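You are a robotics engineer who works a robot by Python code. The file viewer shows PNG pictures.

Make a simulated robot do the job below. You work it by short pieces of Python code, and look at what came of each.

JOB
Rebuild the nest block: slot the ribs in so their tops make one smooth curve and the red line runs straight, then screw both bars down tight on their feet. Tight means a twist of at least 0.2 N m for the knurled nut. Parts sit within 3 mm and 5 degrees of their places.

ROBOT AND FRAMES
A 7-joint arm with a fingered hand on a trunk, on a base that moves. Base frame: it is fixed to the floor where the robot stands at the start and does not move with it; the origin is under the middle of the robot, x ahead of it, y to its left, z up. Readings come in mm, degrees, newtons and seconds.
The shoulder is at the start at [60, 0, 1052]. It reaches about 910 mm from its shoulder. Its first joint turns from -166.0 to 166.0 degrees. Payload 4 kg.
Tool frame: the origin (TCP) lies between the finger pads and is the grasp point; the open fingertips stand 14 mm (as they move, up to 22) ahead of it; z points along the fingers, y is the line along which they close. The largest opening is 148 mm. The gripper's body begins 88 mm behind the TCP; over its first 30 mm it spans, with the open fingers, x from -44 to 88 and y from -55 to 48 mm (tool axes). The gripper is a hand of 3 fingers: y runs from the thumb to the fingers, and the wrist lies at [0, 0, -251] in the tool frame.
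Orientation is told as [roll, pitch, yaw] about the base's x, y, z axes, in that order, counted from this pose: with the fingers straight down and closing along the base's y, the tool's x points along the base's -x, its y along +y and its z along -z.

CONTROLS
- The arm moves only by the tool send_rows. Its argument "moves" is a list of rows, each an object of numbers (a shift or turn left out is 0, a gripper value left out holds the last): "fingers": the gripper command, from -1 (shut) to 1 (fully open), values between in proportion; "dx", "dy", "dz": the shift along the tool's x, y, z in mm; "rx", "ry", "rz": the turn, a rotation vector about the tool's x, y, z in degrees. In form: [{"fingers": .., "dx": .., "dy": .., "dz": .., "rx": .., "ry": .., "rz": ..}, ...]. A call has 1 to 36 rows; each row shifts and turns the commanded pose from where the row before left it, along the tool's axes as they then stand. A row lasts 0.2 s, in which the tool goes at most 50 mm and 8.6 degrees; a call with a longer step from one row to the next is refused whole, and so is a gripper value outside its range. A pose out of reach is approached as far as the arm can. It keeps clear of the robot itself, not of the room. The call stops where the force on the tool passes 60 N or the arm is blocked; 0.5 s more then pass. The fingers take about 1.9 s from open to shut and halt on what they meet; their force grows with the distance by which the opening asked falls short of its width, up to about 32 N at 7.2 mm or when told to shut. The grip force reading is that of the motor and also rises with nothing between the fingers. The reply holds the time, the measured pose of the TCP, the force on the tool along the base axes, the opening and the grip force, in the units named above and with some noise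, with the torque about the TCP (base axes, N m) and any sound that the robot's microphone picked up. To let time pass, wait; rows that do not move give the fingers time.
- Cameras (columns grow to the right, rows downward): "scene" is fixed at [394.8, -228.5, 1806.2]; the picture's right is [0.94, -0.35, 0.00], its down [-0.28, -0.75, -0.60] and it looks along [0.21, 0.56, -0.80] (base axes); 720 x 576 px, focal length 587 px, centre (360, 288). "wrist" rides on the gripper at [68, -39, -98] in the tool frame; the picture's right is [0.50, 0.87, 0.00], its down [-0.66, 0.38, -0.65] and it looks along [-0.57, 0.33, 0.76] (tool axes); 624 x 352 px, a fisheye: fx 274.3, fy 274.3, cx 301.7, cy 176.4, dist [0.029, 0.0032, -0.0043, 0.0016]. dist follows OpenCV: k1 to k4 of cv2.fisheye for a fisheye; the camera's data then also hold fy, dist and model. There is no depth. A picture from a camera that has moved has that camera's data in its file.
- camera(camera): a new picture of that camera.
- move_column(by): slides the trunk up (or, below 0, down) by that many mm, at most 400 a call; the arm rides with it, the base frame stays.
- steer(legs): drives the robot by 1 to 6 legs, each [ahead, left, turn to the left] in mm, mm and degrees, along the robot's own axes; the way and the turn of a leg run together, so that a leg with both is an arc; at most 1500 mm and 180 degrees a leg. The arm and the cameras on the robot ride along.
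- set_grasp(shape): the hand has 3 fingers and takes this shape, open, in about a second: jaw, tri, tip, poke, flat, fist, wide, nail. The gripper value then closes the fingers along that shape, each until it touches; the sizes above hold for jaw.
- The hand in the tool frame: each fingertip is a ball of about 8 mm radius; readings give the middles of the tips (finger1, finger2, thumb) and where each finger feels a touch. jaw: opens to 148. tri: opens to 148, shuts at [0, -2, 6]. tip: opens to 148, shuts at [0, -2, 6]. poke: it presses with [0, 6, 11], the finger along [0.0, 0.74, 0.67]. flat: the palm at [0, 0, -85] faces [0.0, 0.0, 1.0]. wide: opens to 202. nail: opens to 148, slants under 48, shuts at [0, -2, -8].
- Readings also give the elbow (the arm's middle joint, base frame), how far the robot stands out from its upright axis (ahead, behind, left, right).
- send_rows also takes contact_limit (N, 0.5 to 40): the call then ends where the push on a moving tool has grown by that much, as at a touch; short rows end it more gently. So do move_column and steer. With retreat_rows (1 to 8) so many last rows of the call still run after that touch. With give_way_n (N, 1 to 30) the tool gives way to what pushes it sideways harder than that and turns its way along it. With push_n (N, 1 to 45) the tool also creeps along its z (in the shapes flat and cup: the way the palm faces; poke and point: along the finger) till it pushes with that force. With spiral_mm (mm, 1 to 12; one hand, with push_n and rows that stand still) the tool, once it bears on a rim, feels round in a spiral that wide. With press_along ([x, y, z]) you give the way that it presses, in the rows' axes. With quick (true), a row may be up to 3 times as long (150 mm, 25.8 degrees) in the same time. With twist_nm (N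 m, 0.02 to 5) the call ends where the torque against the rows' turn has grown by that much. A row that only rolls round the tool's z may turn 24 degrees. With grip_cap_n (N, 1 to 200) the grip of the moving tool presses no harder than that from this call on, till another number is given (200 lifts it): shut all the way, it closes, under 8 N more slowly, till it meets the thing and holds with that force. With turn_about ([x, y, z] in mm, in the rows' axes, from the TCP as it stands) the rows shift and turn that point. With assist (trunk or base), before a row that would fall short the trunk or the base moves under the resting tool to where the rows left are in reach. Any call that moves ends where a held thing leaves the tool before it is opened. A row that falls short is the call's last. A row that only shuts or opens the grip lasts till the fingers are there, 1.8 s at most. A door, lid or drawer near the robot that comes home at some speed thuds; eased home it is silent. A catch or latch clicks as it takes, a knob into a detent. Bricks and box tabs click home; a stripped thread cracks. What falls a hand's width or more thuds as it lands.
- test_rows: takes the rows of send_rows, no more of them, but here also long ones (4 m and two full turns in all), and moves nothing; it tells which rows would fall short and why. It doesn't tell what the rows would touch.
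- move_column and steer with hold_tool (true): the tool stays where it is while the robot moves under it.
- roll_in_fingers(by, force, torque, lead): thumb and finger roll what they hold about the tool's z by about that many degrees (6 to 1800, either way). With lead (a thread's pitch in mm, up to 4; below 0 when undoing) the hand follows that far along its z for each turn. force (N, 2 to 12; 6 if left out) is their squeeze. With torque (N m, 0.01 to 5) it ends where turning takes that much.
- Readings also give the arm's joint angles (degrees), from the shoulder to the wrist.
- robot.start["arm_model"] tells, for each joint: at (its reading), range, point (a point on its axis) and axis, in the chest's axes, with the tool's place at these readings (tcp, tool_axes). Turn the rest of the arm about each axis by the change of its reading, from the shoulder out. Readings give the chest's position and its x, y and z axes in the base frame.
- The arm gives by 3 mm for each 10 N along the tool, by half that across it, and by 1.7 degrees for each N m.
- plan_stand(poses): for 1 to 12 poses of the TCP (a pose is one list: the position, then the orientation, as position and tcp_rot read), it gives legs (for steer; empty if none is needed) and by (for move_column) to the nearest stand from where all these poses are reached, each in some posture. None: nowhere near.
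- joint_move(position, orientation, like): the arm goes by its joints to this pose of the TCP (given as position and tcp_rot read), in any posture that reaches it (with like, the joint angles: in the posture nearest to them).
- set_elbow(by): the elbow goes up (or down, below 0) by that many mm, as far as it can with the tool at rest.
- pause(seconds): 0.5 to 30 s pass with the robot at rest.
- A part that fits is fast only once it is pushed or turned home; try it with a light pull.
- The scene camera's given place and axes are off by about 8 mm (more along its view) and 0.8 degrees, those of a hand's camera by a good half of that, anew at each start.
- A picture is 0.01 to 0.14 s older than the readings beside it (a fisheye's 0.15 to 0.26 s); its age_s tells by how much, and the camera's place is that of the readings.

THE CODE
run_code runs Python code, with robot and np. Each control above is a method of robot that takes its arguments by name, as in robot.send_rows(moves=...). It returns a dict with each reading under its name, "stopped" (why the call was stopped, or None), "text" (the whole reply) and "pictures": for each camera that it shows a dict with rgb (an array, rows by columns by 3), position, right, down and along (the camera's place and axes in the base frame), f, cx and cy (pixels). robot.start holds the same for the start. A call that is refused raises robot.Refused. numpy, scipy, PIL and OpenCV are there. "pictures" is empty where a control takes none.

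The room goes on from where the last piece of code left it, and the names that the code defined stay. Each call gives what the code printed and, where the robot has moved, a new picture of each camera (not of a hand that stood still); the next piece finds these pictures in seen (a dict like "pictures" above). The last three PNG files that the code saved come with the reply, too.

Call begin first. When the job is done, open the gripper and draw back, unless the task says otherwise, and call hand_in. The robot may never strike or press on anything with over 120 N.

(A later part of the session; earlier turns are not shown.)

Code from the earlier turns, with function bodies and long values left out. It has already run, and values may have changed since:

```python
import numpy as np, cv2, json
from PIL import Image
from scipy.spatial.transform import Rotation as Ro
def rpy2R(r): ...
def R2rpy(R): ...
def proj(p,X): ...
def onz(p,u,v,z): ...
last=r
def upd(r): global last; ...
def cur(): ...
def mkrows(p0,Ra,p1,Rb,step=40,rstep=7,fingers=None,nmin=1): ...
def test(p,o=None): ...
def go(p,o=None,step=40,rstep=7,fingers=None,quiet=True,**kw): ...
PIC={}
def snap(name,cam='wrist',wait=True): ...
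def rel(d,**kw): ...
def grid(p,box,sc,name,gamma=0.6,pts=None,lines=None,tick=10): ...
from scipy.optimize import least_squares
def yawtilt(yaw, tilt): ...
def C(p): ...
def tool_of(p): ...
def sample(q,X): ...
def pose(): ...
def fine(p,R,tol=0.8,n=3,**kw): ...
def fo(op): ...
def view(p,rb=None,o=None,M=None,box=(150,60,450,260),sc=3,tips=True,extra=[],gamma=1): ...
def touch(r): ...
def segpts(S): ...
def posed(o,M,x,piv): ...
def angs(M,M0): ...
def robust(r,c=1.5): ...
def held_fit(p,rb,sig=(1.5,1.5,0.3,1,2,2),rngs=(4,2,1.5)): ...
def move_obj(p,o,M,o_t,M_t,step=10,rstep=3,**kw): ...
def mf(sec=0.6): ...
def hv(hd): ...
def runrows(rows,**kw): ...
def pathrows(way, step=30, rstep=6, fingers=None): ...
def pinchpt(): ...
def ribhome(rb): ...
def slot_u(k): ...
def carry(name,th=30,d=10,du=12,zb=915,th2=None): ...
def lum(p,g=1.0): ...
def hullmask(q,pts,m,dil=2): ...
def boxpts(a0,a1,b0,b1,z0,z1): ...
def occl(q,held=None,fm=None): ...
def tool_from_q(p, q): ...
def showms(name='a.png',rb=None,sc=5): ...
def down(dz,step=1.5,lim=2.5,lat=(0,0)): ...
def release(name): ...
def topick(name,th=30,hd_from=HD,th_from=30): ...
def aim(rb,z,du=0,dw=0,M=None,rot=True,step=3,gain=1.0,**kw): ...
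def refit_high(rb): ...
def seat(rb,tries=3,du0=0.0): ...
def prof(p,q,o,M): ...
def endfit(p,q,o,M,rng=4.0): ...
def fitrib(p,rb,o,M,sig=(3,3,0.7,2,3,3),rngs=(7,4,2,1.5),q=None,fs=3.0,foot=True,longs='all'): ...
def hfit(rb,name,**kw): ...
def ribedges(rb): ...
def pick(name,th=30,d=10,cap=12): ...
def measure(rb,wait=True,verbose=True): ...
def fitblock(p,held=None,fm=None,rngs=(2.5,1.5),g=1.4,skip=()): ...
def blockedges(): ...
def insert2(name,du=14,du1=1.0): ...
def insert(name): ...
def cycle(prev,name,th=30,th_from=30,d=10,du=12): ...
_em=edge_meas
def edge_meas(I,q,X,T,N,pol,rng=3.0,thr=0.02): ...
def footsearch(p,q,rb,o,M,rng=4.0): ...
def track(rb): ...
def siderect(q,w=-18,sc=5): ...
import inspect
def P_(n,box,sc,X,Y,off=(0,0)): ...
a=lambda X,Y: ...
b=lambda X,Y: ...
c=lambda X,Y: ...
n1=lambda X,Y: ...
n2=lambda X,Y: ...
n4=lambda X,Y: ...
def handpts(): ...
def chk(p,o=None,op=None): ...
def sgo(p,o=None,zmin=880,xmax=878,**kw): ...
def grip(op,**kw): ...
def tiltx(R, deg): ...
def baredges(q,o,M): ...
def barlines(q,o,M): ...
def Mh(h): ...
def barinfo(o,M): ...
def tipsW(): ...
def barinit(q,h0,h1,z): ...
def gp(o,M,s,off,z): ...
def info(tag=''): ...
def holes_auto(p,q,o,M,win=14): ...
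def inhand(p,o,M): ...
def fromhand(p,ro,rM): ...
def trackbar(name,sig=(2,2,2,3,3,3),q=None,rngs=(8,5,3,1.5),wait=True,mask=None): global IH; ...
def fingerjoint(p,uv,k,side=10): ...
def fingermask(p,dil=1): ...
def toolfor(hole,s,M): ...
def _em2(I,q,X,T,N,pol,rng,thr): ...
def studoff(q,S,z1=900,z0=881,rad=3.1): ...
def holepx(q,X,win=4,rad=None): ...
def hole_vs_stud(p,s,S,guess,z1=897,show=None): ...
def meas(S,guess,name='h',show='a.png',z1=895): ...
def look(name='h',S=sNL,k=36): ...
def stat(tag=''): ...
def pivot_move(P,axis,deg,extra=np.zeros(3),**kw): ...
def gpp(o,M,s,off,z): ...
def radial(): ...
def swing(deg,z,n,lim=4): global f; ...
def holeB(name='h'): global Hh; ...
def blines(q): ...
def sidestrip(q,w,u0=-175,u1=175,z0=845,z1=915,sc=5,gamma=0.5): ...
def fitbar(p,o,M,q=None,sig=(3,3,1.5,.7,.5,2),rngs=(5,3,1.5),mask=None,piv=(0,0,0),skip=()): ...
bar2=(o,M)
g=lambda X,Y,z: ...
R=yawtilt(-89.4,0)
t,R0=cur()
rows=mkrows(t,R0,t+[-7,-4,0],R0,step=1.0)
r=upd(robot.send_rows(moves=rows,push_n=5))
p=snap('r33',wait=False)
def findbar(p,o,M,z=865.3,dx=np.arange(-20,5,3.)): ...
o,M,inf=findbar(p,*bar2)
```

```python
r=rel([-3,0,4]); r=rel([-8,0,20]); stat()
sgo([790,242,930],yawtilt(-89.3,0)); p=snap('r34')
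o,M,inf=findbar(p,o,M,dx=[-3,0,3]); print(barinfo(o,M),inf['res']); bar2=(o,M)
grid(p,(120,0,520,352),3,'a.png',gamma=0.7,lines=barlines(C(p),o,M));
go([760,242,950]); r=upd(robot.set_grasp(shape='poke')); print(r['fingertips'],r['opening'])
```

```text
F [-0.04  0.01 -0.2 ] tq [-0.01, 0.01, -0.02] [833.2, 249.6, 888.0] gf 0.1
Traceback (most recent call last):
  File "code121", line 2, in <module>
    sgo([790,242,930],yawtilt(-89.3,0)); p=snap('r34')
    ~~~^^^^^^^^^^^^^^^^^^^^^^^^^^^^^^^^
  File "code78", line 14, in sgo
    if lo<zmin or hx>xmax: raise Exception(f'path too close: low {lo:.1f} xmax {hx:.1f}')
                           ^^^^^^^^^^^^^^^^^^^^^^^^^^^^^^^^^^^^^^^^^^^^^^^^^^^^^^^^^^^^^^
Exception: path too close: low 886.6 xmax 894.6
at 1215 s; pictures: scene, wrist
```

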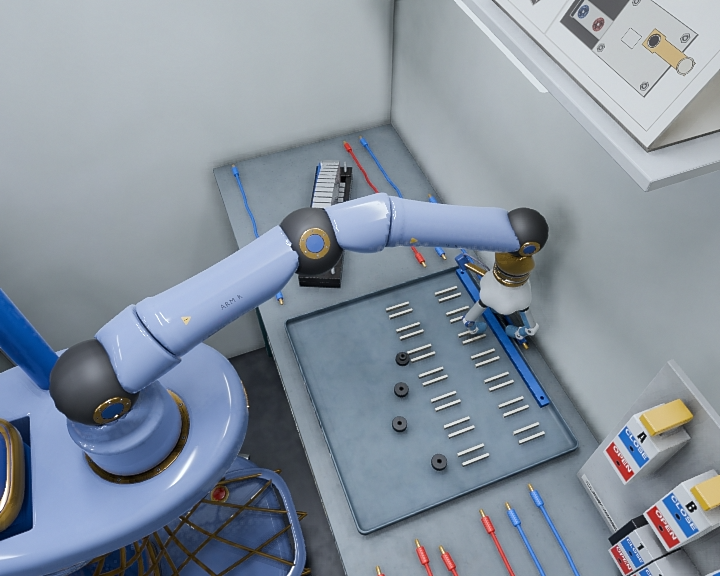

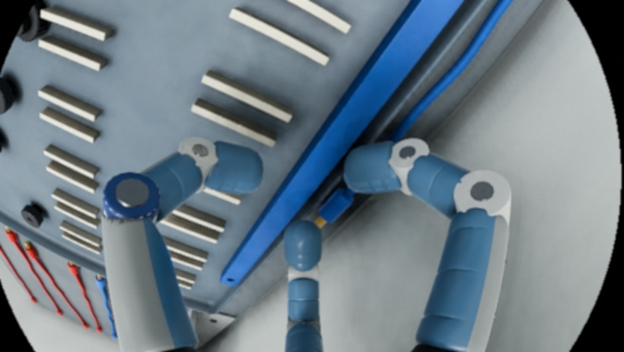

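```python
print(last['text'])
r=go([790,242,930],yawtilt(-89.3,0),step=15,quiet=False); print(r['text'])
```

```text
t: 1215.4
position: [833.2, 249.6, 888.0]
tcp_rot: [-0.1, -0.2, -89.5]
force: [-0.2, 0.6, -0.1]
mean force: [-0.04, 0.01, -0.2]
torque: [-0.01, 0.01, -0.02]
opening: 41.7
gripper_force: 0.1
shape: nail
fingertips: [[24.8, 14.5, -8.0], [-24.7, 15.0, -7.9], [-0.1, -27.9, -8.5]]
joint angles: [-16.5, 72.9, -46.8, 43.0, 45.5, 76.6, -15.0]
elbow: [514.6, 306.9, 1188.6]
trunk travel left (down, up): [-549.0, 41.0]
robot x, y, heading: [132.7, 239.9, -0.3]
stands out: [749.0, 314.0, 334.0, 301.0]
chest position: [132.8, 239.4, 1114.0]
chest axes: [[1.0, -0.0052, -0.0002], [0.0052, 1.0, -0.0001], [0.0002, 0.0001, 1.0]]
go [790. 242. 930.] err [38. 51.  0.] 0.42
t: 1216.7
position: [828.0, 293.0, 930.0]
tcp_rot: [0.0, -0.3, -89.0]
force: [-0.7, -0.2, 0.0]
torque: [0.0, -0.01, -0.02]
opening: 41.7
gripper_force: 0.0
shape: nail
fingertips: [[24.8, 14.5, -8.0], [-24.7, 15.0, -7.9], [-0.1, -27.9, -8.5]]
joint angles: [-20.7, 69.1, -47.1, 43.1, 43.7, 80.0, -11.1]
elbow: [506.1, 327.0, 1207.9]
joints allow a turn about the tool's z of: [190.0, -170.0]
trunk travel left (down, up): [-549.0, 41.0]
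robot x, y, heading: [132.7, 239.9, -0.3]
stands out: [744.0, 314.0, 334.0, 301.0]
chest position: [132.6, 239.5, 1114.0]
chest axes: [[1.0, -0.0052, 0.0], [0.0052, 1.0, -0.0002], [0.0, 0.0002, 1.0]]
at 1217 s; pictures: scene, wrist
```

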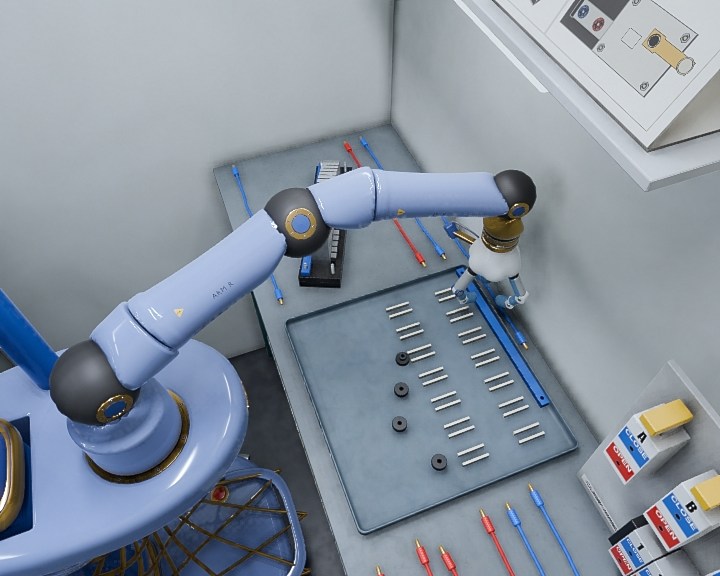

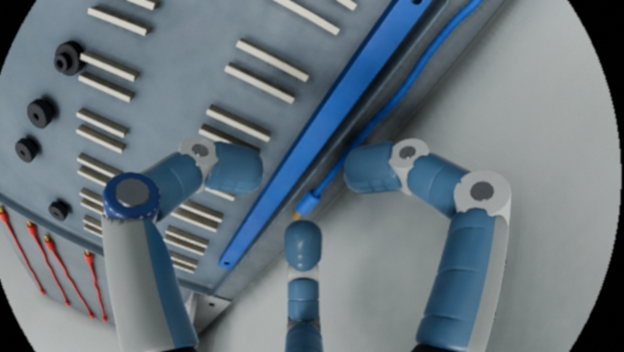

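```python
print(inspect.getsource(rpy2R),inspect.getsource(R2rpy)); print(R0)
R0=np.diag([-1.,1.,-1.])
def rpy2R(a): return Ro.from_euler('xyz',a,degrees=True).as_matrix()@np.diag([-1.,1.,-1.])
def R2rpy(R): return Ro.from_matrix(R@np.diag([-1.,1.,-1.])).as_euler('xyz',degrees=True)
p=snap('_',wait=False); print(np.round(tool_of(p)[1],2)); print(np.round(cur()[1],2))
print(np.allclose(rpy2R(R2rpy(PIC['r30']['R'])),PIC['r30']['R']), np.round(PIC['r30']['R']-tool_of(PIC['r30'])[1],2))
```

```text
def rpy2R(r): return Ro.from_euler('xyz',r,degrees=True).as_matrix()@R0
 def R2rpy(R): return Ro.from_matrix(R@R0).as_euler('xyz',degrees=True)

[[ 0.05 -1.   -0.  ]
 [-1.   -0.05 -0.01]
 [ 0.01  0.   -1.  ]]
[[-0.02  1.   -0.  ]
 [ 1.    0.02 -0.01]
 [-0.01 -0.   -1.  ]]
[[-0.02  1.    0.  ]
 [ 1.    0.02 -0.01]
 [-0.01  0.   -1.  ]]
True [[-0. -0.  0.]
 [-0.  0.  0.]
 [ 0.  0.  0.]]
at 1217 s; pictures: none, as the robot has not moved
```

```python
r=go([800,270,930],yawtilt(-89.3,0),step=15,quiet=False)
p=snap('r34'); q=C(p)
o,M,inf=findbar(p,np.array([842,243,865.3]),Mh(90.7),dx=[-3,0,3]); print(barinfo(o,M),inf['res']); bar2=(o,M)
X,Y=np.meshgrid(np.arange(740,900,0.25),np.arange(420,130,-0.25))
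def topmap(q,z,x0,x1,y0,y1,sc=4,gamma=0.7,step=20):
    X,Y=np.meshgrid(np.arange(x0,x1,1/sc),np.arange(y1,y0,-1/sc))
    im=(255*(sample(q,np.stack([X,Y,np.full(X.shape,float(z))],-1))/255.)**gamma).astype(np.uint8).copy()
    for x in range((x0//step+1)*step,x1,step): cv2.putText(im,str(x),(int((x-x0)*sc)-12,26),0,0.42,(255,0,255),1); cv2.line(im,(int((x-x0)*sc),0),(int((x-x0)*sc),12),(255,255,0),1)
    for y in range((y0//step+1)*step,y1,step): cv2.putText(im,str(y),(14,int((y1-y)*sc)+4),0,0.42,(255,0,255),1); cv2.line(im,(0,int((y1-y)*sc)),(12,int((y1-y)*sc)),(255,255,0),1)
    return im
Image.fromarray(np.hstack([topmap(q,863,740,900,130,420),topmap(q,870,740,900,130,420)])).save('a.png')
```

```text
go [800. 270. 930.] err [-1.4  0.5 -0.1] 0.37
{'o': array([841.56, 245.74, 865.35]), 'hd': np.float64(90.85), 'pitch': np.float64(-0.01), 'roll': np.float64(-0.4)} {0: (30, -0.94), 1: (5, -0.19), 3: (60, -0.12), 4: (60, 0.24), 99: (12, 0.19), 101: (5, 0.01)}
at 1218 s; pictures: scene, wrist, a.png
```

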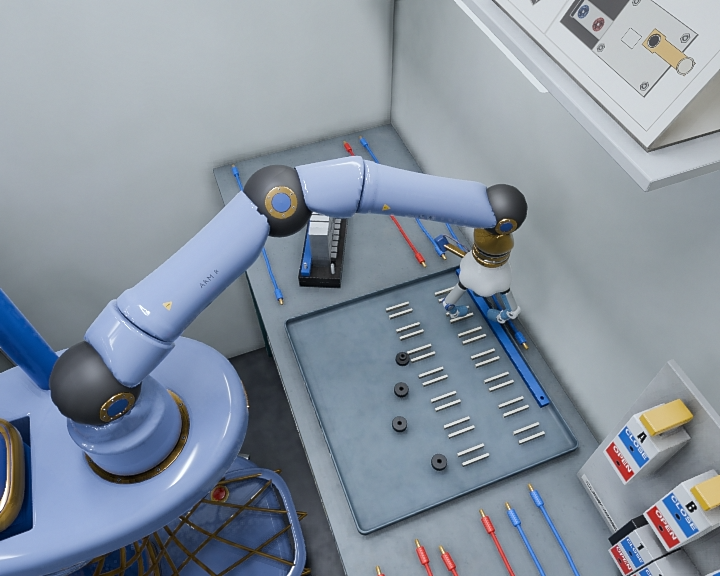

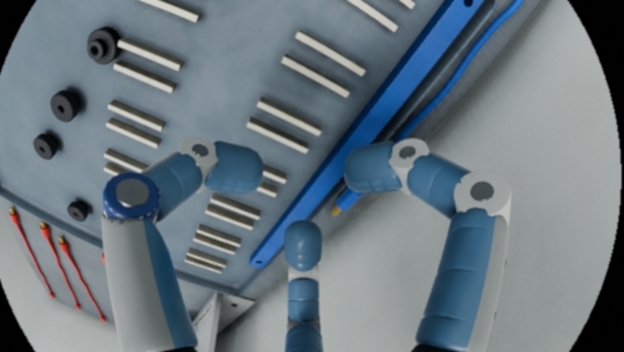

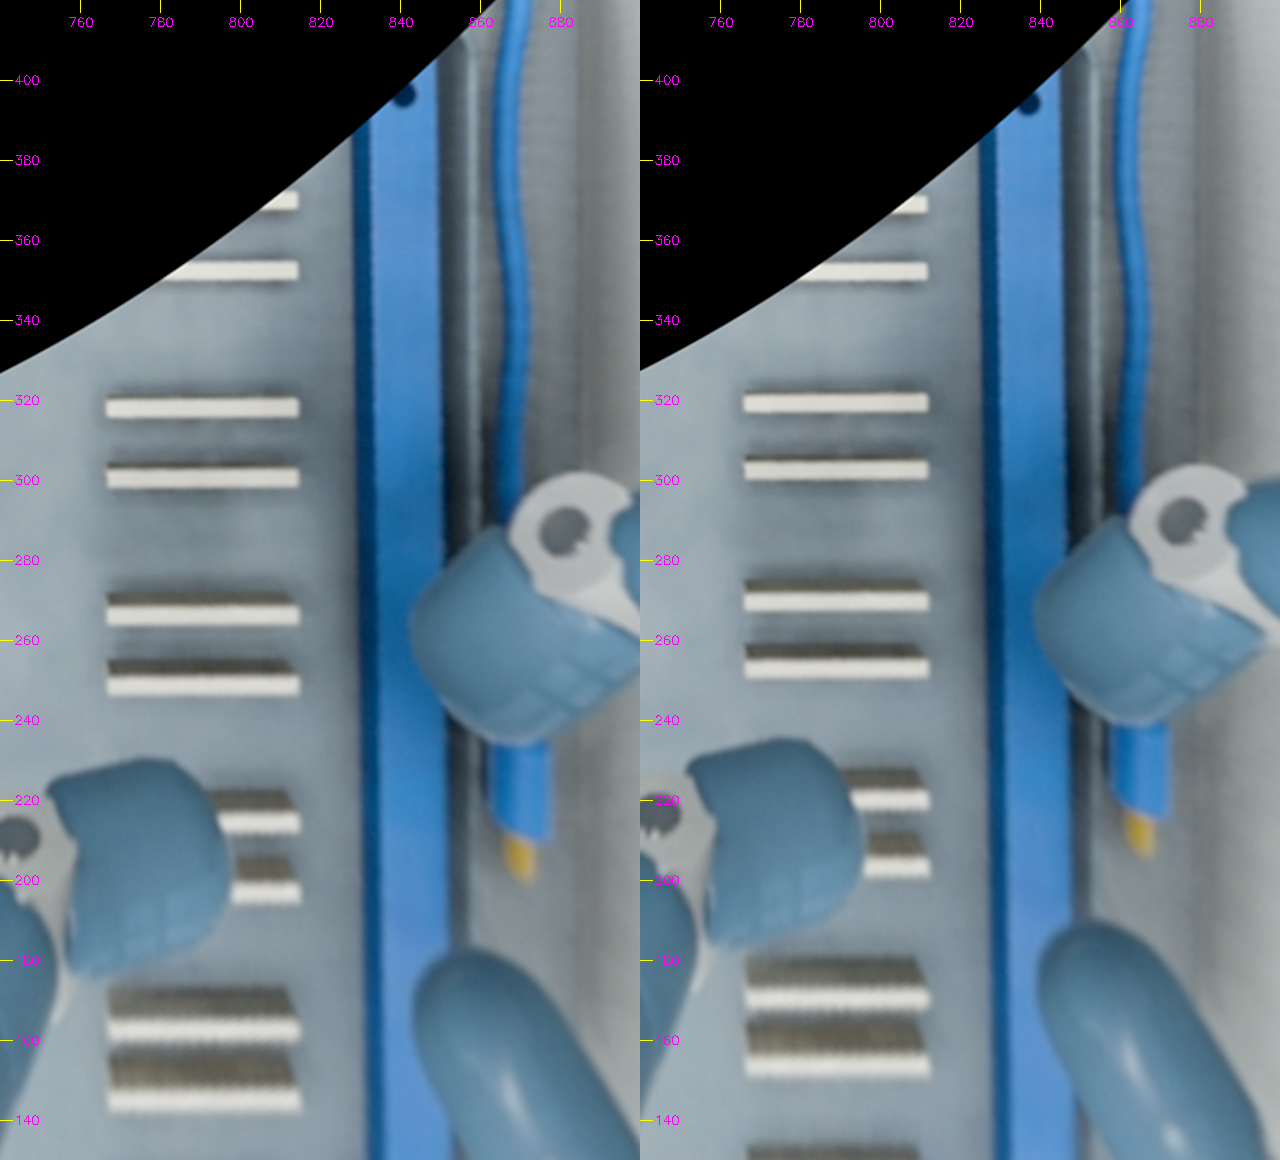

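```python
upd(robot.set_grasp(shape='jaw')) if False else None
go([770,245,940]); upd(robot.set_grasp(shape='jaw')); r=grip(42,grip_cap_n=200); print(r['fingertips'])
R=yawtilt(-89.2,0); go([810,241,905],R); go([825,239,890],R,step=10); t,Rt,p=fine(np.array([825.5,239,884]),R)
r=go([825.5,239,874],R,step=2,contact_limit=3); info('touch'); print(tipsW())
f=mf()
for k in range(5):
    dz=np.clip(0.3*(f[2]-3.5),-1,1); r=rel([-4,-2.6,dz]); f=stat(k)
print(touch(last))
p=snap('r35',wait=False); o,M,inf=findbar(p,bar2[0]+[0,-10,0],bar2[1]); print(barinfo(o,M),inf['res'])
grid(p,(120,0,520,352),3,'a.png',gamma=0.7,lines=barlines(C(p),o,M));
```

```text
[[16.4, 10.2, 3.1], [-16.7, 9.2, 3.3], [0.5, -24.6, 4.4]]
go [825. 239. 890.] err [ 1.3  2.2 -1.2] 0.2
STOPPED: stopped in row 5: the force on the tool changed by as much as was asked; the commanded pose now lies on the row's line, as far along as the tool got
touch op 42.2 gf 0.0 [[25.3, 14.0, 5.5], [-25.2, 14.6, 4.4], [0.5, -28.8, 6.0]] ['mean force: [0.32, -0.19, 1.85]', 'touch: [[23.9, 14.4, 14.6], -, -]'] tq [0.03, 0.04, 0.03] [826.8, 239.2, 881.4]
[[840.41 264.7  875.84]
 [841.8  214.22 877.11]
 [798.01 239.23 875.35]]
0 F [0.91 0.8  4.98] tq [0.12, -0.1, -0.02] [822.0, 236.6, 880.6] gf 0.0
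1 F [ 0.04 -0.15  0.57] tq [0.01, 0.0, 0.02] [816.8, 234.4, 881.6] gf 0.2
2 F [ 0.12 -0.24  0.25] tq [0.0, -0.01, -0.01] [814.4, 232.4, 880.0] gf 0.0
3 F [ 0.12  0.1  -0.12] tq [0.04, 0.01, 0.0] [808.4, 229.3, 878.4] gf 0.1
4 F [0.12 0.15 0.28] tq [0.02, 0.0, 0.0] [805.4, 226.9, 876.2] gf 0.1
['mean force: [0.12, 0.15, 0.28]', 'touch: [-, [-27.9, 10.6, 13.8], -]']
{'o': array([842.12, 244.58, 865.37]), 'hd': np.float64(90.8), 'pitch': np.float64(-0.02), 'roll': np.float64(-0.37)} {0: (18, -1.06), 1: (5, 0.15), 3: (34, 0.03), 4: (34, -0.39), 99: (12, 0.17)}
at 1235 s; pictures: scene, wrist, a.png
```

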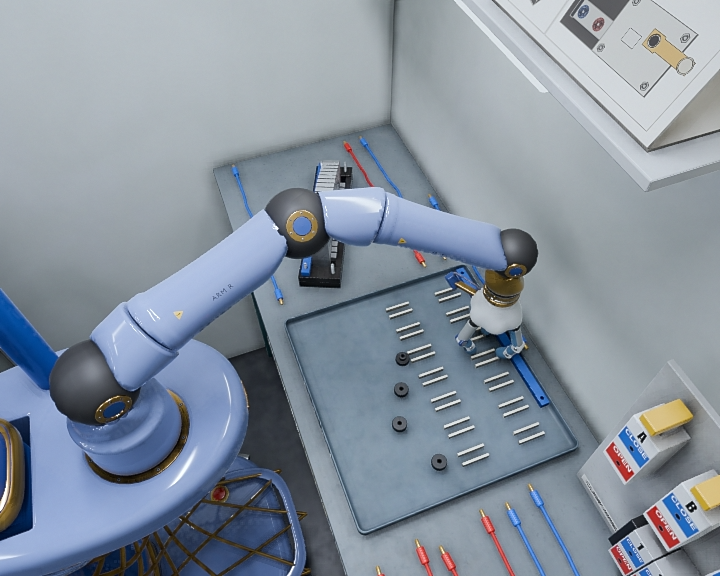

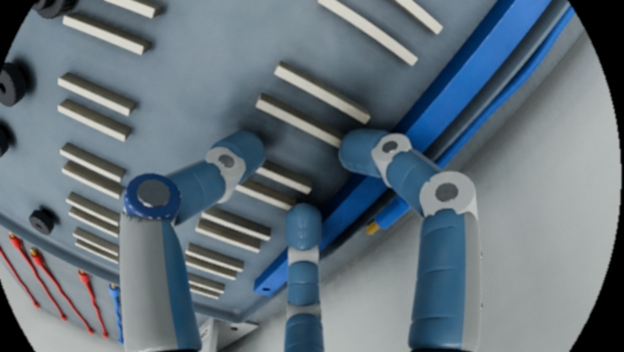

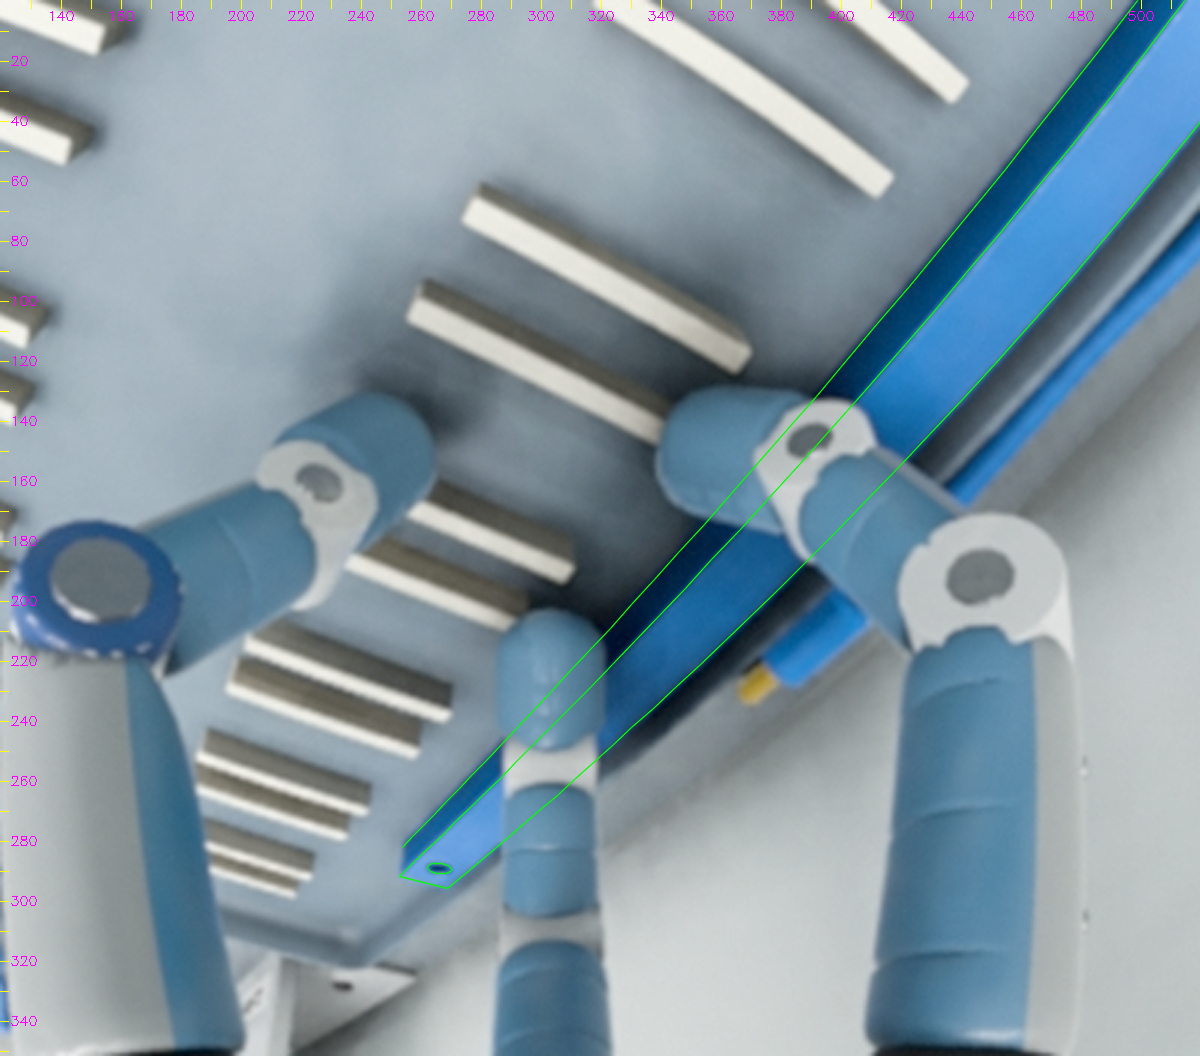

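```python
rel([0,0,12]); go([827.5,241,888],R,step=10); t,Rt,p=fine(np.array([827.5,241,884]),R)
r=go([827.5,241,874],R,step=2,contact_limit=3); info('touch')
t,Rc=cur(); rows=[dict()]*5+mkrows(t,Rc,t+[-8,-5.5,0],Rc,step=1.5)
r=upd(robot.send_rows(moves=rows,push_n=8)); print(r['stopped'],r['force'],r['fingertips']); info('drag')
p=snap('r35',wait=False); o,M,inf=findbar(p,bar2[0]+[0,-3,0],bar2[1],dx=[-9,-6,-3,0]); print(barinfo(o,M),inf['res'])
grid(p,(120,0,520,352),3,'a.png',gamma=0.7,lines=barlines(C(p),o,M));
```

```text
STOPPED: stopped in row 4: the force on the tool changed by as much as was asked; the commanded pose now lies on the row's line, as far along as the tool got
touch op 42.4 gf 0.1 [[24.9, 14.2, 5.6], [-24.7, 15.0, 6.1], [0.5, -28.8, 6.0]] ['mean force: [-0.27, -0.2, 1.62]', 'touch: [[23.6, 12.9, 15.4], -, -]'] tq [0.03, 0.0, 0.04] [829.8, 241.1, 881.4]
None [3.1, -0.1, 6.1] [[26.2, 14.2, 6.6], [-24.6, 13.3, 5.5], [0.5, -28.8, 6.0]]
drag op 41.8 gf 0.0 [[24.9, 13.4, 6.4], [-24.6, 13.3, 5.5], [0.5, -28.8, 6.0]] ['mean force: [1.63, 1.21, 6.56]', 'touch: [[22.9, 14.8, 14.0], [-23.7, 15.4, 14.6], -]'] tq [-0.03, -0.13, 0.04] [820.4, 236.7, 881.9]
{'o': array([841.18, 243.88, 865.37]), 'hd': np.float64(90.87), 'pitch': np.float64(-0.02), 'roll': np.float64(-0.5)} {0: (25, -0.95), 1: (5, 0.01), 3: (40, -0.05), 4: (42, -0.09), 99: (12, 0.23)}
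at 1245 s; pictures: scene, wrist, a.png
```

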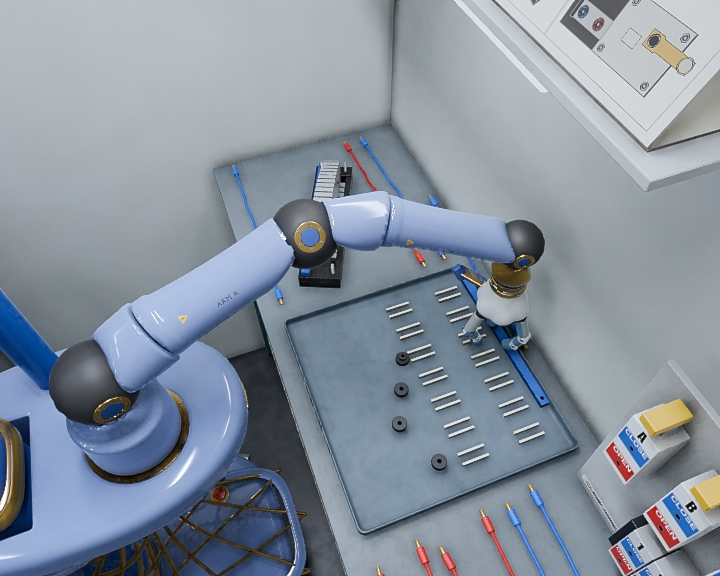

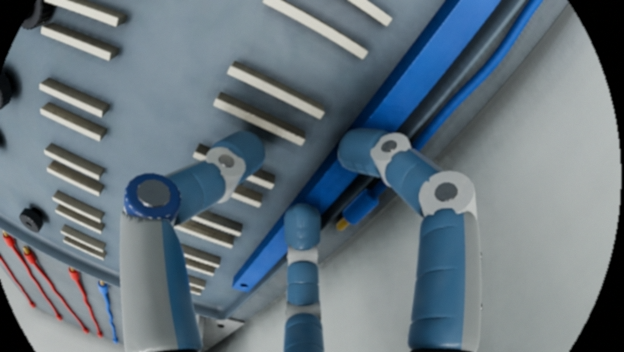

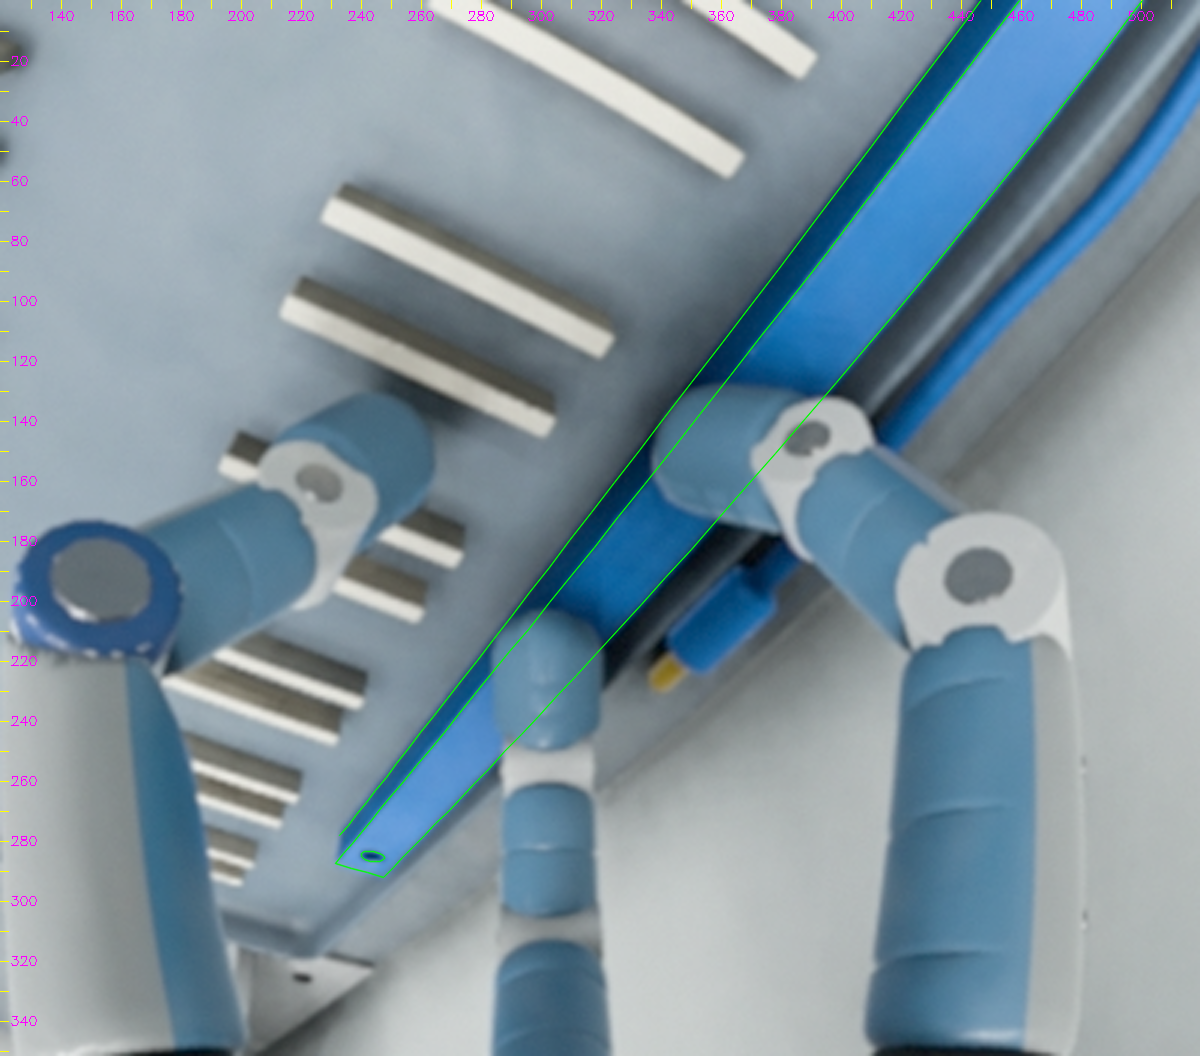

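```python
rel([0,0,10]); go([760,240,930],R); upd(robot.set_grasp(shape='tri')); print(last['fingertips'])
R=yawtilt(-30,-4)
tip=np.array(last['fingertips'][1]); 
def tcp_for(tipw,R): return np.array(tipw)-R@tip
tg=tcp_for([840.5,243.5,885],R); print(tg,chk(tg+[0,0,30],R))
sgo([745,243,930],R); go(tg,R,step=10); t,Rt,p=fine(tg,R); print(tipsW())
r=go(tg-[0,0,16],R,step=2,contact_limit=3); info('touch'); print(tipsW())
t,Rc=cur(); rows=[dict()]*4+mkrows(t,Rc,t+[-8,-3,0],Rc,step=1.5)
r=upd(robot.send_rows(moves=rows,push_n=6)); print(r['stopped'],r['force'],r['fingertips']); info('drag')
p=snap('r35',wait=False); o,M,inf=findbar(p,bar2[0]+[0,-3,0],bar2[1],dx=[-9,-6,-3,0]); print(barinfo(o,M),inf['res'])
grid(p,(100,150,520,352),4,'a.png',gamma=0.7,lines=barlines(C(p),o,M));
```

```text
go [760. 240. 930.] err [ 2.  -1.5 -3.7] 0.37
[[69.9, 40.2, 6.2], [-69.4, 39.9, 5.9], [0.7, -82.5, 5.9]]
[761.05 243.65 896.47] (np.float64(906.0), np.float64(850.5))
go [745. 243. 930.] err [-1.8  2.9  2.1] 0.26
go [761.05 243.65 896.47] err [-0.95 -4.45  1.43] 0.41
[[721.   316.03 893.78]
 [842.66 245.59 885.92]
 [719.17 174.2  894.47]]
STOPPED: stopped in row 9: the force on the tool changed by as much as was asked; the commanded pose now lies on the row's line, as far along as the tool got
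touch op 147.9 gf 0.1 [[70.3, 41.1, 6.2], [-70.5, 41.4, 5.7], [0.7, -82.5, 5.9]] ['mean force: [-0.58, 0.12, 1.44]', 'touch: [-, [-72.4, 41.1, 12.3], -]'] tq [0.0, -0.1, -0.04] [761.7, 244.3, 884.0]
[[721.22 315.14 880.43]
 [842.89 244.69 872.81]
 [719.37 173.3  881.03]]
None [2.2, 0.6, 5.9] [[70.3, 41.1, 6.2], [-74.1, 42.4, 5.3], [0.7, -82.5, 5.9]]
drag op 147.8 gf 0.0 [[70.3, 41.1, 6.2], [-71.8, 41.1, 6.2], [0.7, -82.5, 5.9]] ['mean force: [2.49, 0.61, 6.14]', 'touch: [-, [-74.9, 42.5, 11.8], -]'] tq [0.0, -0.62, 0.05] [754.9, 239.2, 882.5]
{'o': array([841.04, 242.87, 865.41]), 'hd': np.float64(90.84), 'pitch': np.float64(-0.01), 'roll': np.float64(-0.72)} {0: (41, -0.94), 3: (41, -0.03), 4: (49, -0.23)}
at 1260 s; pictures: scene, wrist, a.png
```

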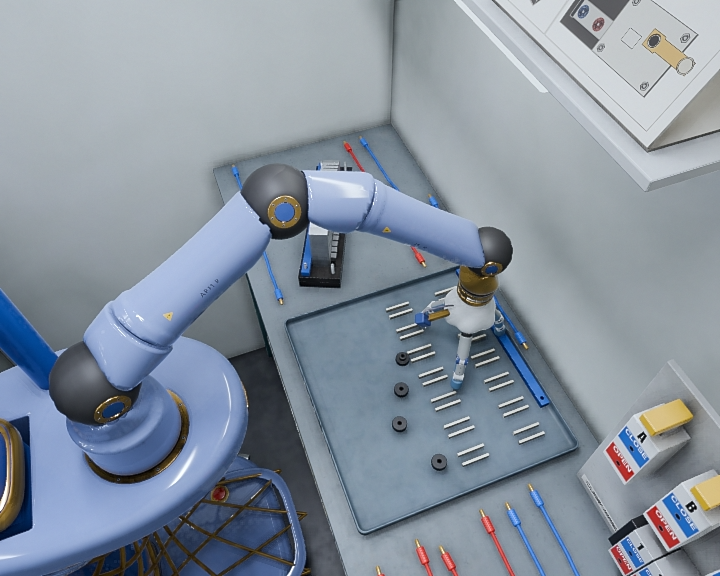

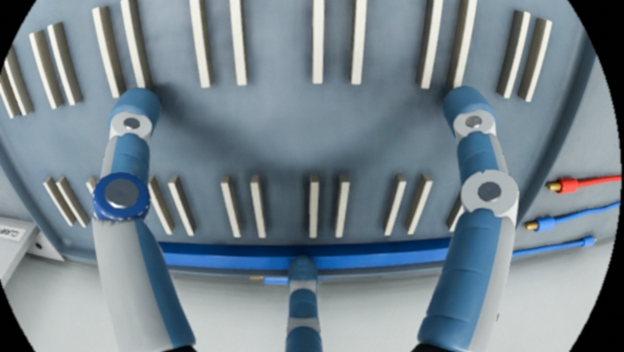

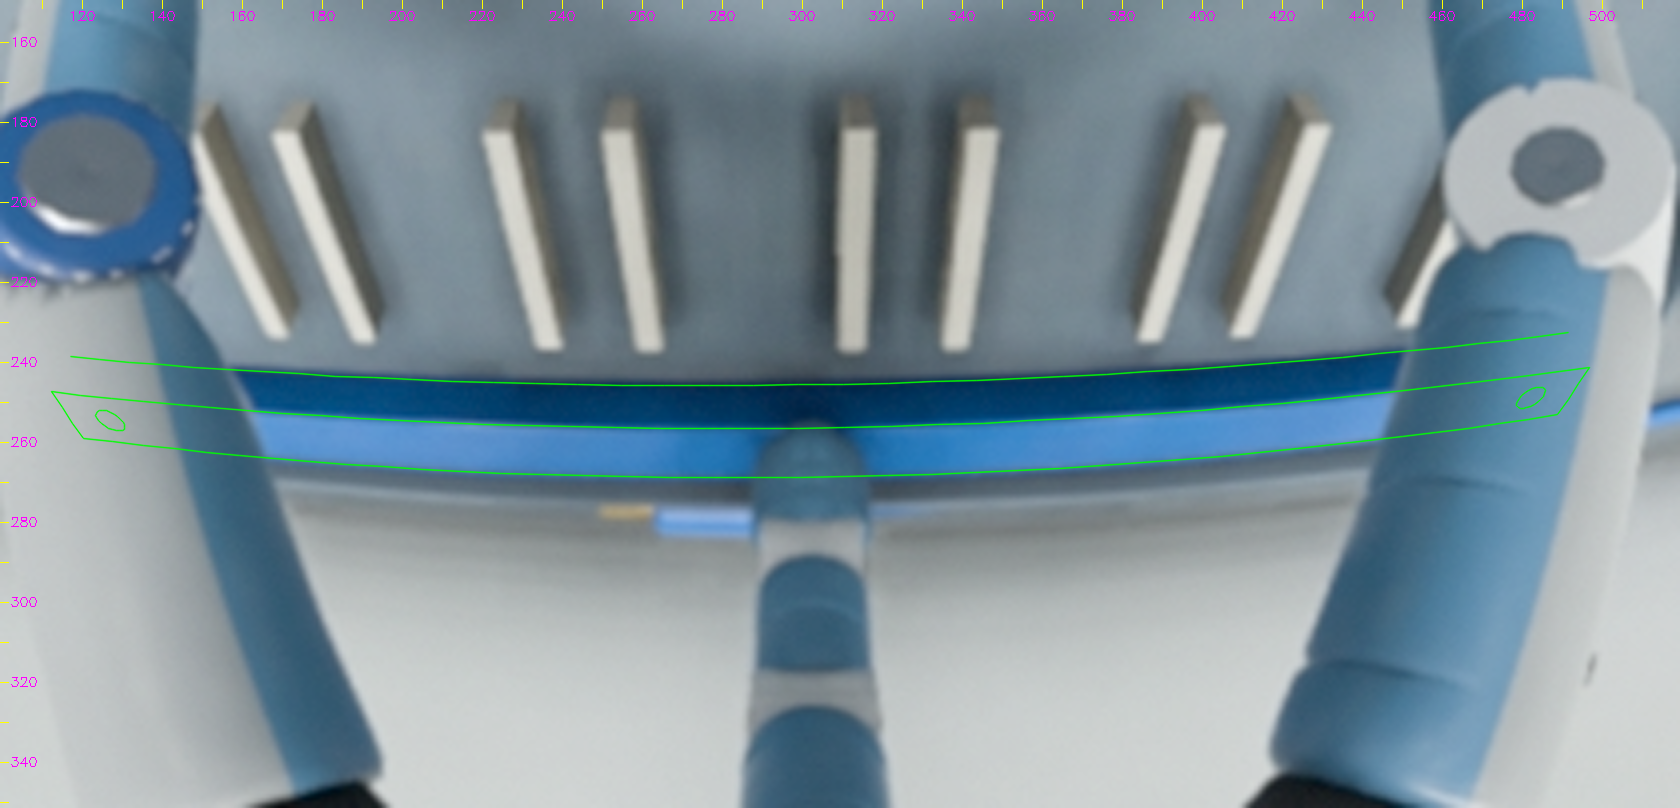

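```python
t,Rc=cur(); rows=mkrows(t,Rc,t+[-8,-2,0],Rc,step=1.5)
r=upd(robot.send_rows(moves=rows,push_n=6)); print(r['stopped'],r['force'],r['fingertips']); info('drag'); print(tipsW()[1])
p=snap('r35',wait=False); o,M,inf=findbar(p,bar2[0]+[0,-3,0],bar2[1],dx=[-12,-9,-6,-3,0]); print(barinfo(o,M),inf['res'])
grid(p,(100,150,520,352),4,'a.png',gamma=0.7,lines=barlines(C(p),o,M));
```

```text
None [-0.5, -0.4, 0.1] [[70.3, 41.1, 6.2], [-63.6, 37.3, 8.4], [0.7, -82.5, 5.9]]
drag op 147.9 gf 0.0 [[70.3, 41.1, 6.2], [-73.9, 42.1, 5.5], [0.7, -82.5, 5.9]] ['mean force: [-0.62, -0.11, 0.25]', 'touch: [-, [-79.5, 46.1, 4.1], -]'] tq [0.0, -0.02, 0.02] [745.2, 239.0, 880.5]
[829.64 238.76 868.91]
{'o': array([832.9 , 242.79, 865.33]), 'hd': np.float64(90.84), 'pitch': np.float64(-0.02), 'roll': np.float64(-0.46)} {0: (39, -0.07), 3: (7, -0.22), 4: (14, 0.44)}
at 1262 s; pictures: scene, wrist, a.png
```

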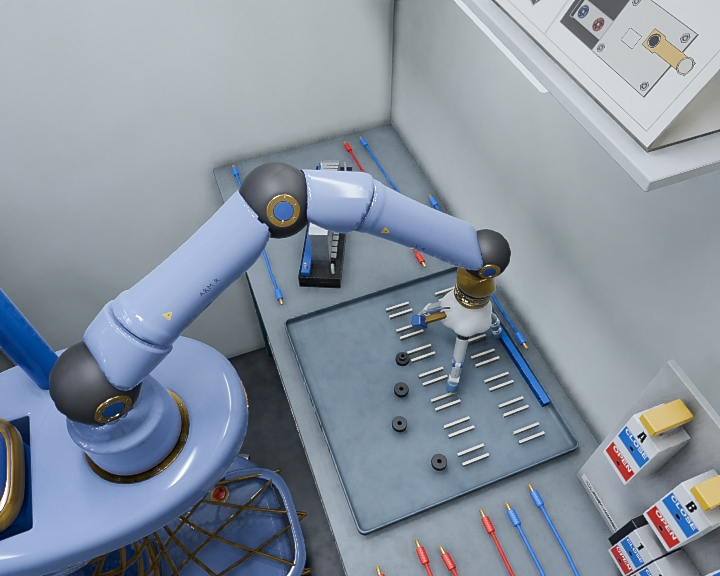

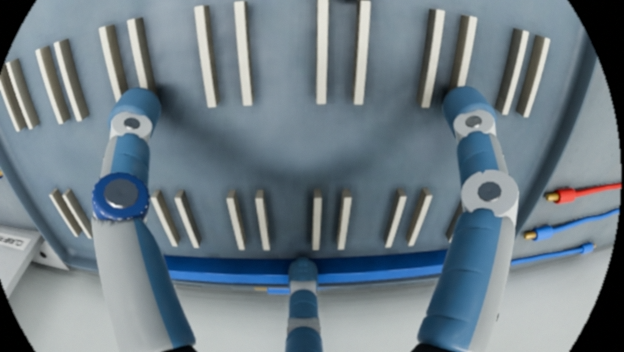

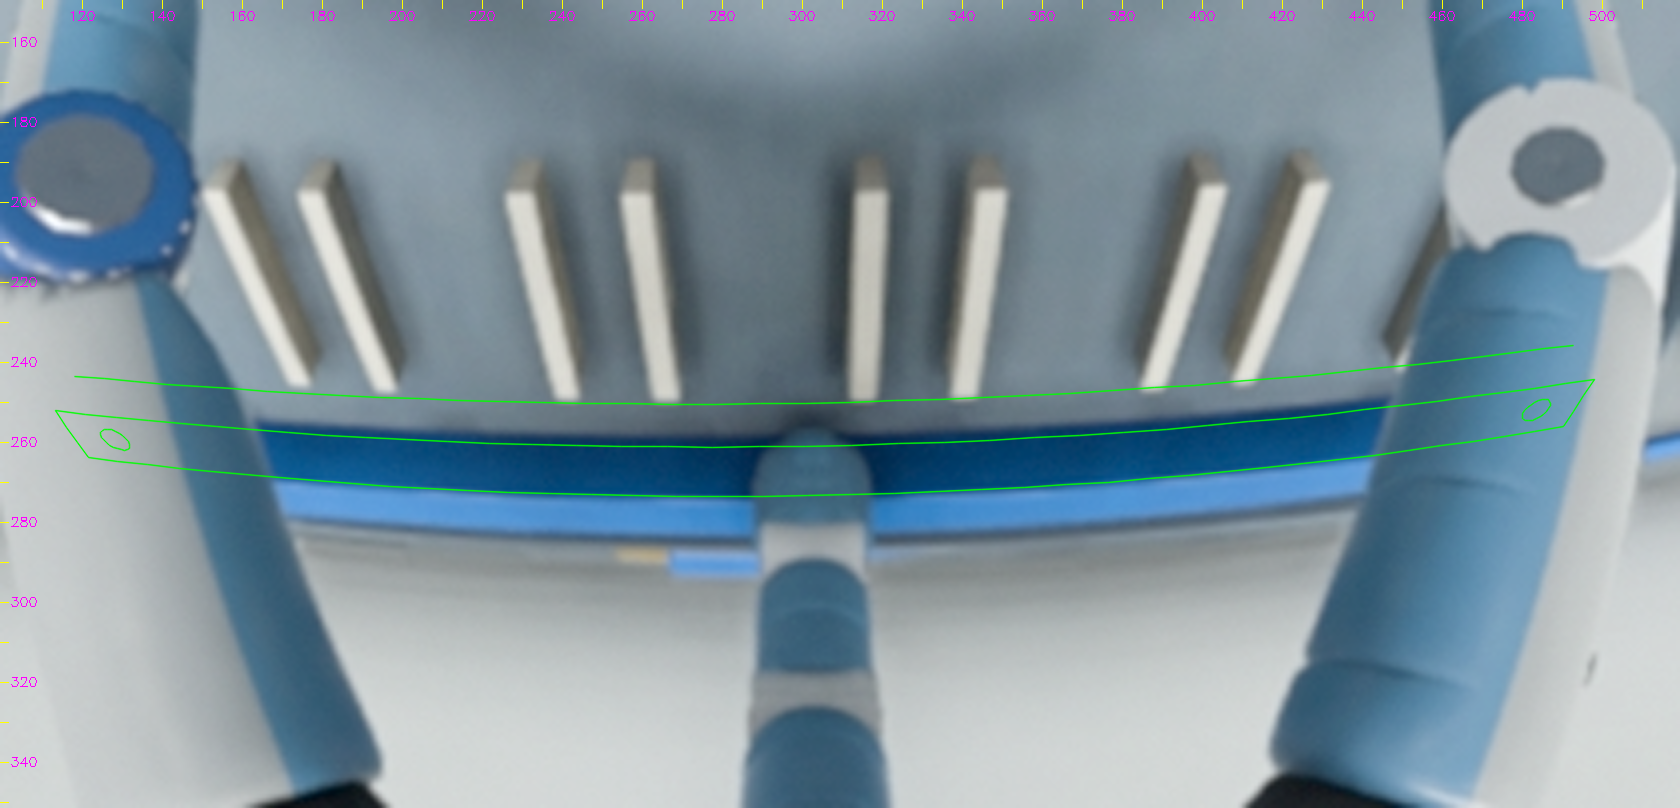

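```python
rel([-3,0,3]); rel([0,0,25]); grip(60)
Rv=tiltx(yawtilt(-120,0),15)
sgo([770,330,935],yawtilt(-90,0)); sgo([828,350,915],Rv); p=snap('r36')
sgo([828,150,915],Rv); p2=snap('r37')
Image.fromarray(np.hstack([topmap(C(p),871,790,890,230,430,sc=6,step=10),topmap(C(p2),871,790,890,30,230,sc=6,step=10)])).save('a.png')
```

```text
at 1272 s; pictures: scene, wrist, a.png
```

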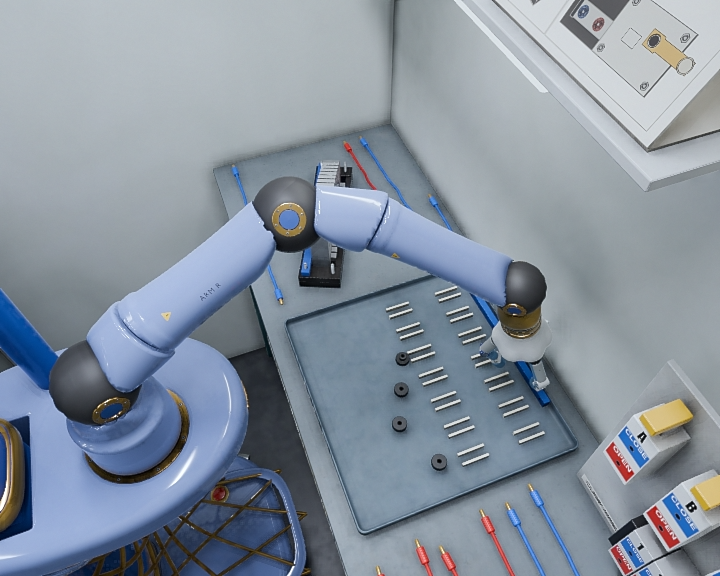

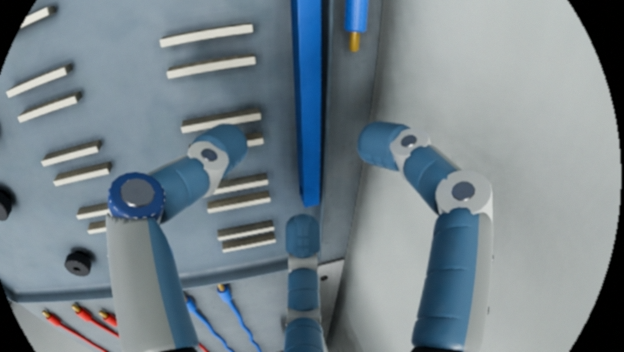

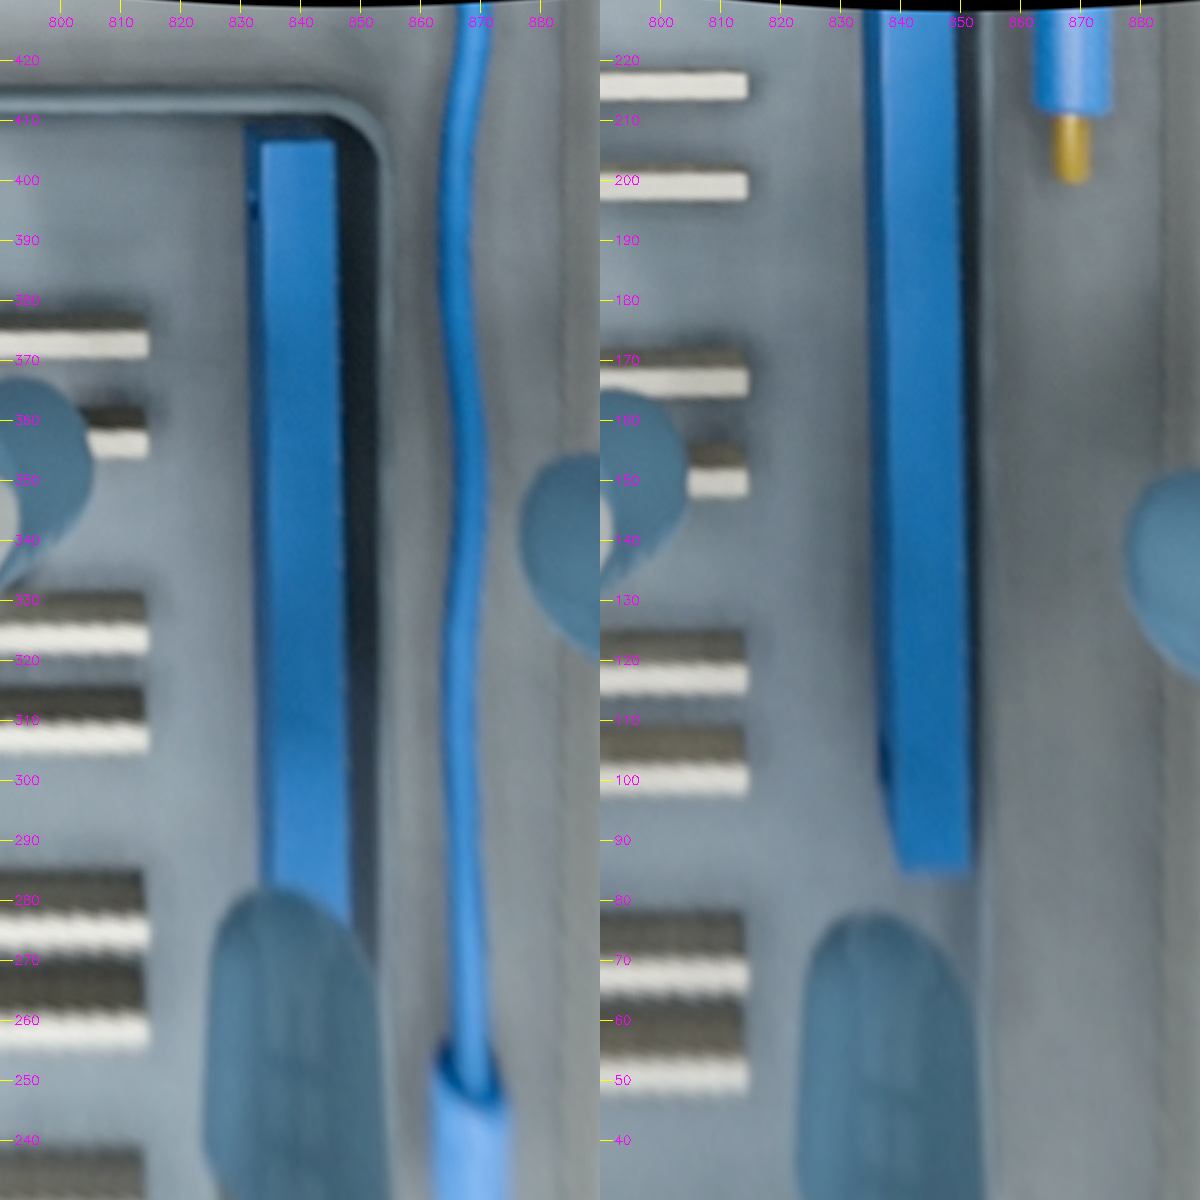

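```python
BT=12.
sgo([790,180,935],yawtilt(-90,0)); sgo([750,243,935],yawtilt(-30,0)); grip(148)
R=yawtilt(-30,-4); tip=np.array([-71,41,6.])
tg=tcp_for([849.5,245,888],R)
sgo(tg+[-5,0,15],R); go(tg,R,step=10); t,Rt,p=fine(tg,R); print(tipsW()[1])
r=go(tg-[0,0,16],R,step=2,contact_limit=3); info('touch'); print(tipsW()[1])
t,Rc=cur(); rows=[dict()]*4+mkrows(t,Rc,t+[-8,0,0],Rc,step=1.0)
r=upd(robot.send_rows(moves=rows,push_n=6)); print(r['stopped'],r['force'],r['fingertips']); info('drag'); print(tipsW()[1])
p=snap('r38',wait=False)
Image.fromarray(topmap(C(p),870,790,890,130,350,sc=5,step=10)).save('a.png')
```

```text
go [790. 180. 935.] err [-2.3 -1.2  0.6] 0.1
go [750. 243. 935.] err [-1.8  2.  -0.6] 0.22
[851.01 244.98 888.27]
STOPPED: stopped in row 9: the force on the tool changed by as much as was asked; the commanded pose now lies on the row's line, as far along as the tool got
touch op 146.9 gf 0.0 [[70.2, 40.5, 5.8], [-71.0, 40.5, 5.3], [-0.1, -81.7, 6.0]] ['mean force: [-0.12, -0.08, 2.31]', 'touch: [-, [-72.6, 40.7, 11.9], -]'] tq [-0.01, -0.18, -0.02] [768.0, 245.1, 887.2]
[849.29 244.76 877.13]
None [1.9, 0.5, 6.5] [[70.2, 40.5, 5.8], [-72.4, 40.4, 5.4], [-0.1, -81.7, 6.0]]
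drag op 147.3 gf 0.1 [[70.2, 40.5, 5.8], [-69.7, 41.3, 5.8], [-0.1, -81.7, 6.0]] ['mean force: [1.63, 0.12, 6.71]', 'touch: [-, [-72.0, 41.4, 12.0], -]'] tq [0.0, -0.62, 0.03] [761.2, 244.8, 886.5]
[841.83 245.91 876.73]
at 1286 s; pictures: scene, wrist, a.png
```

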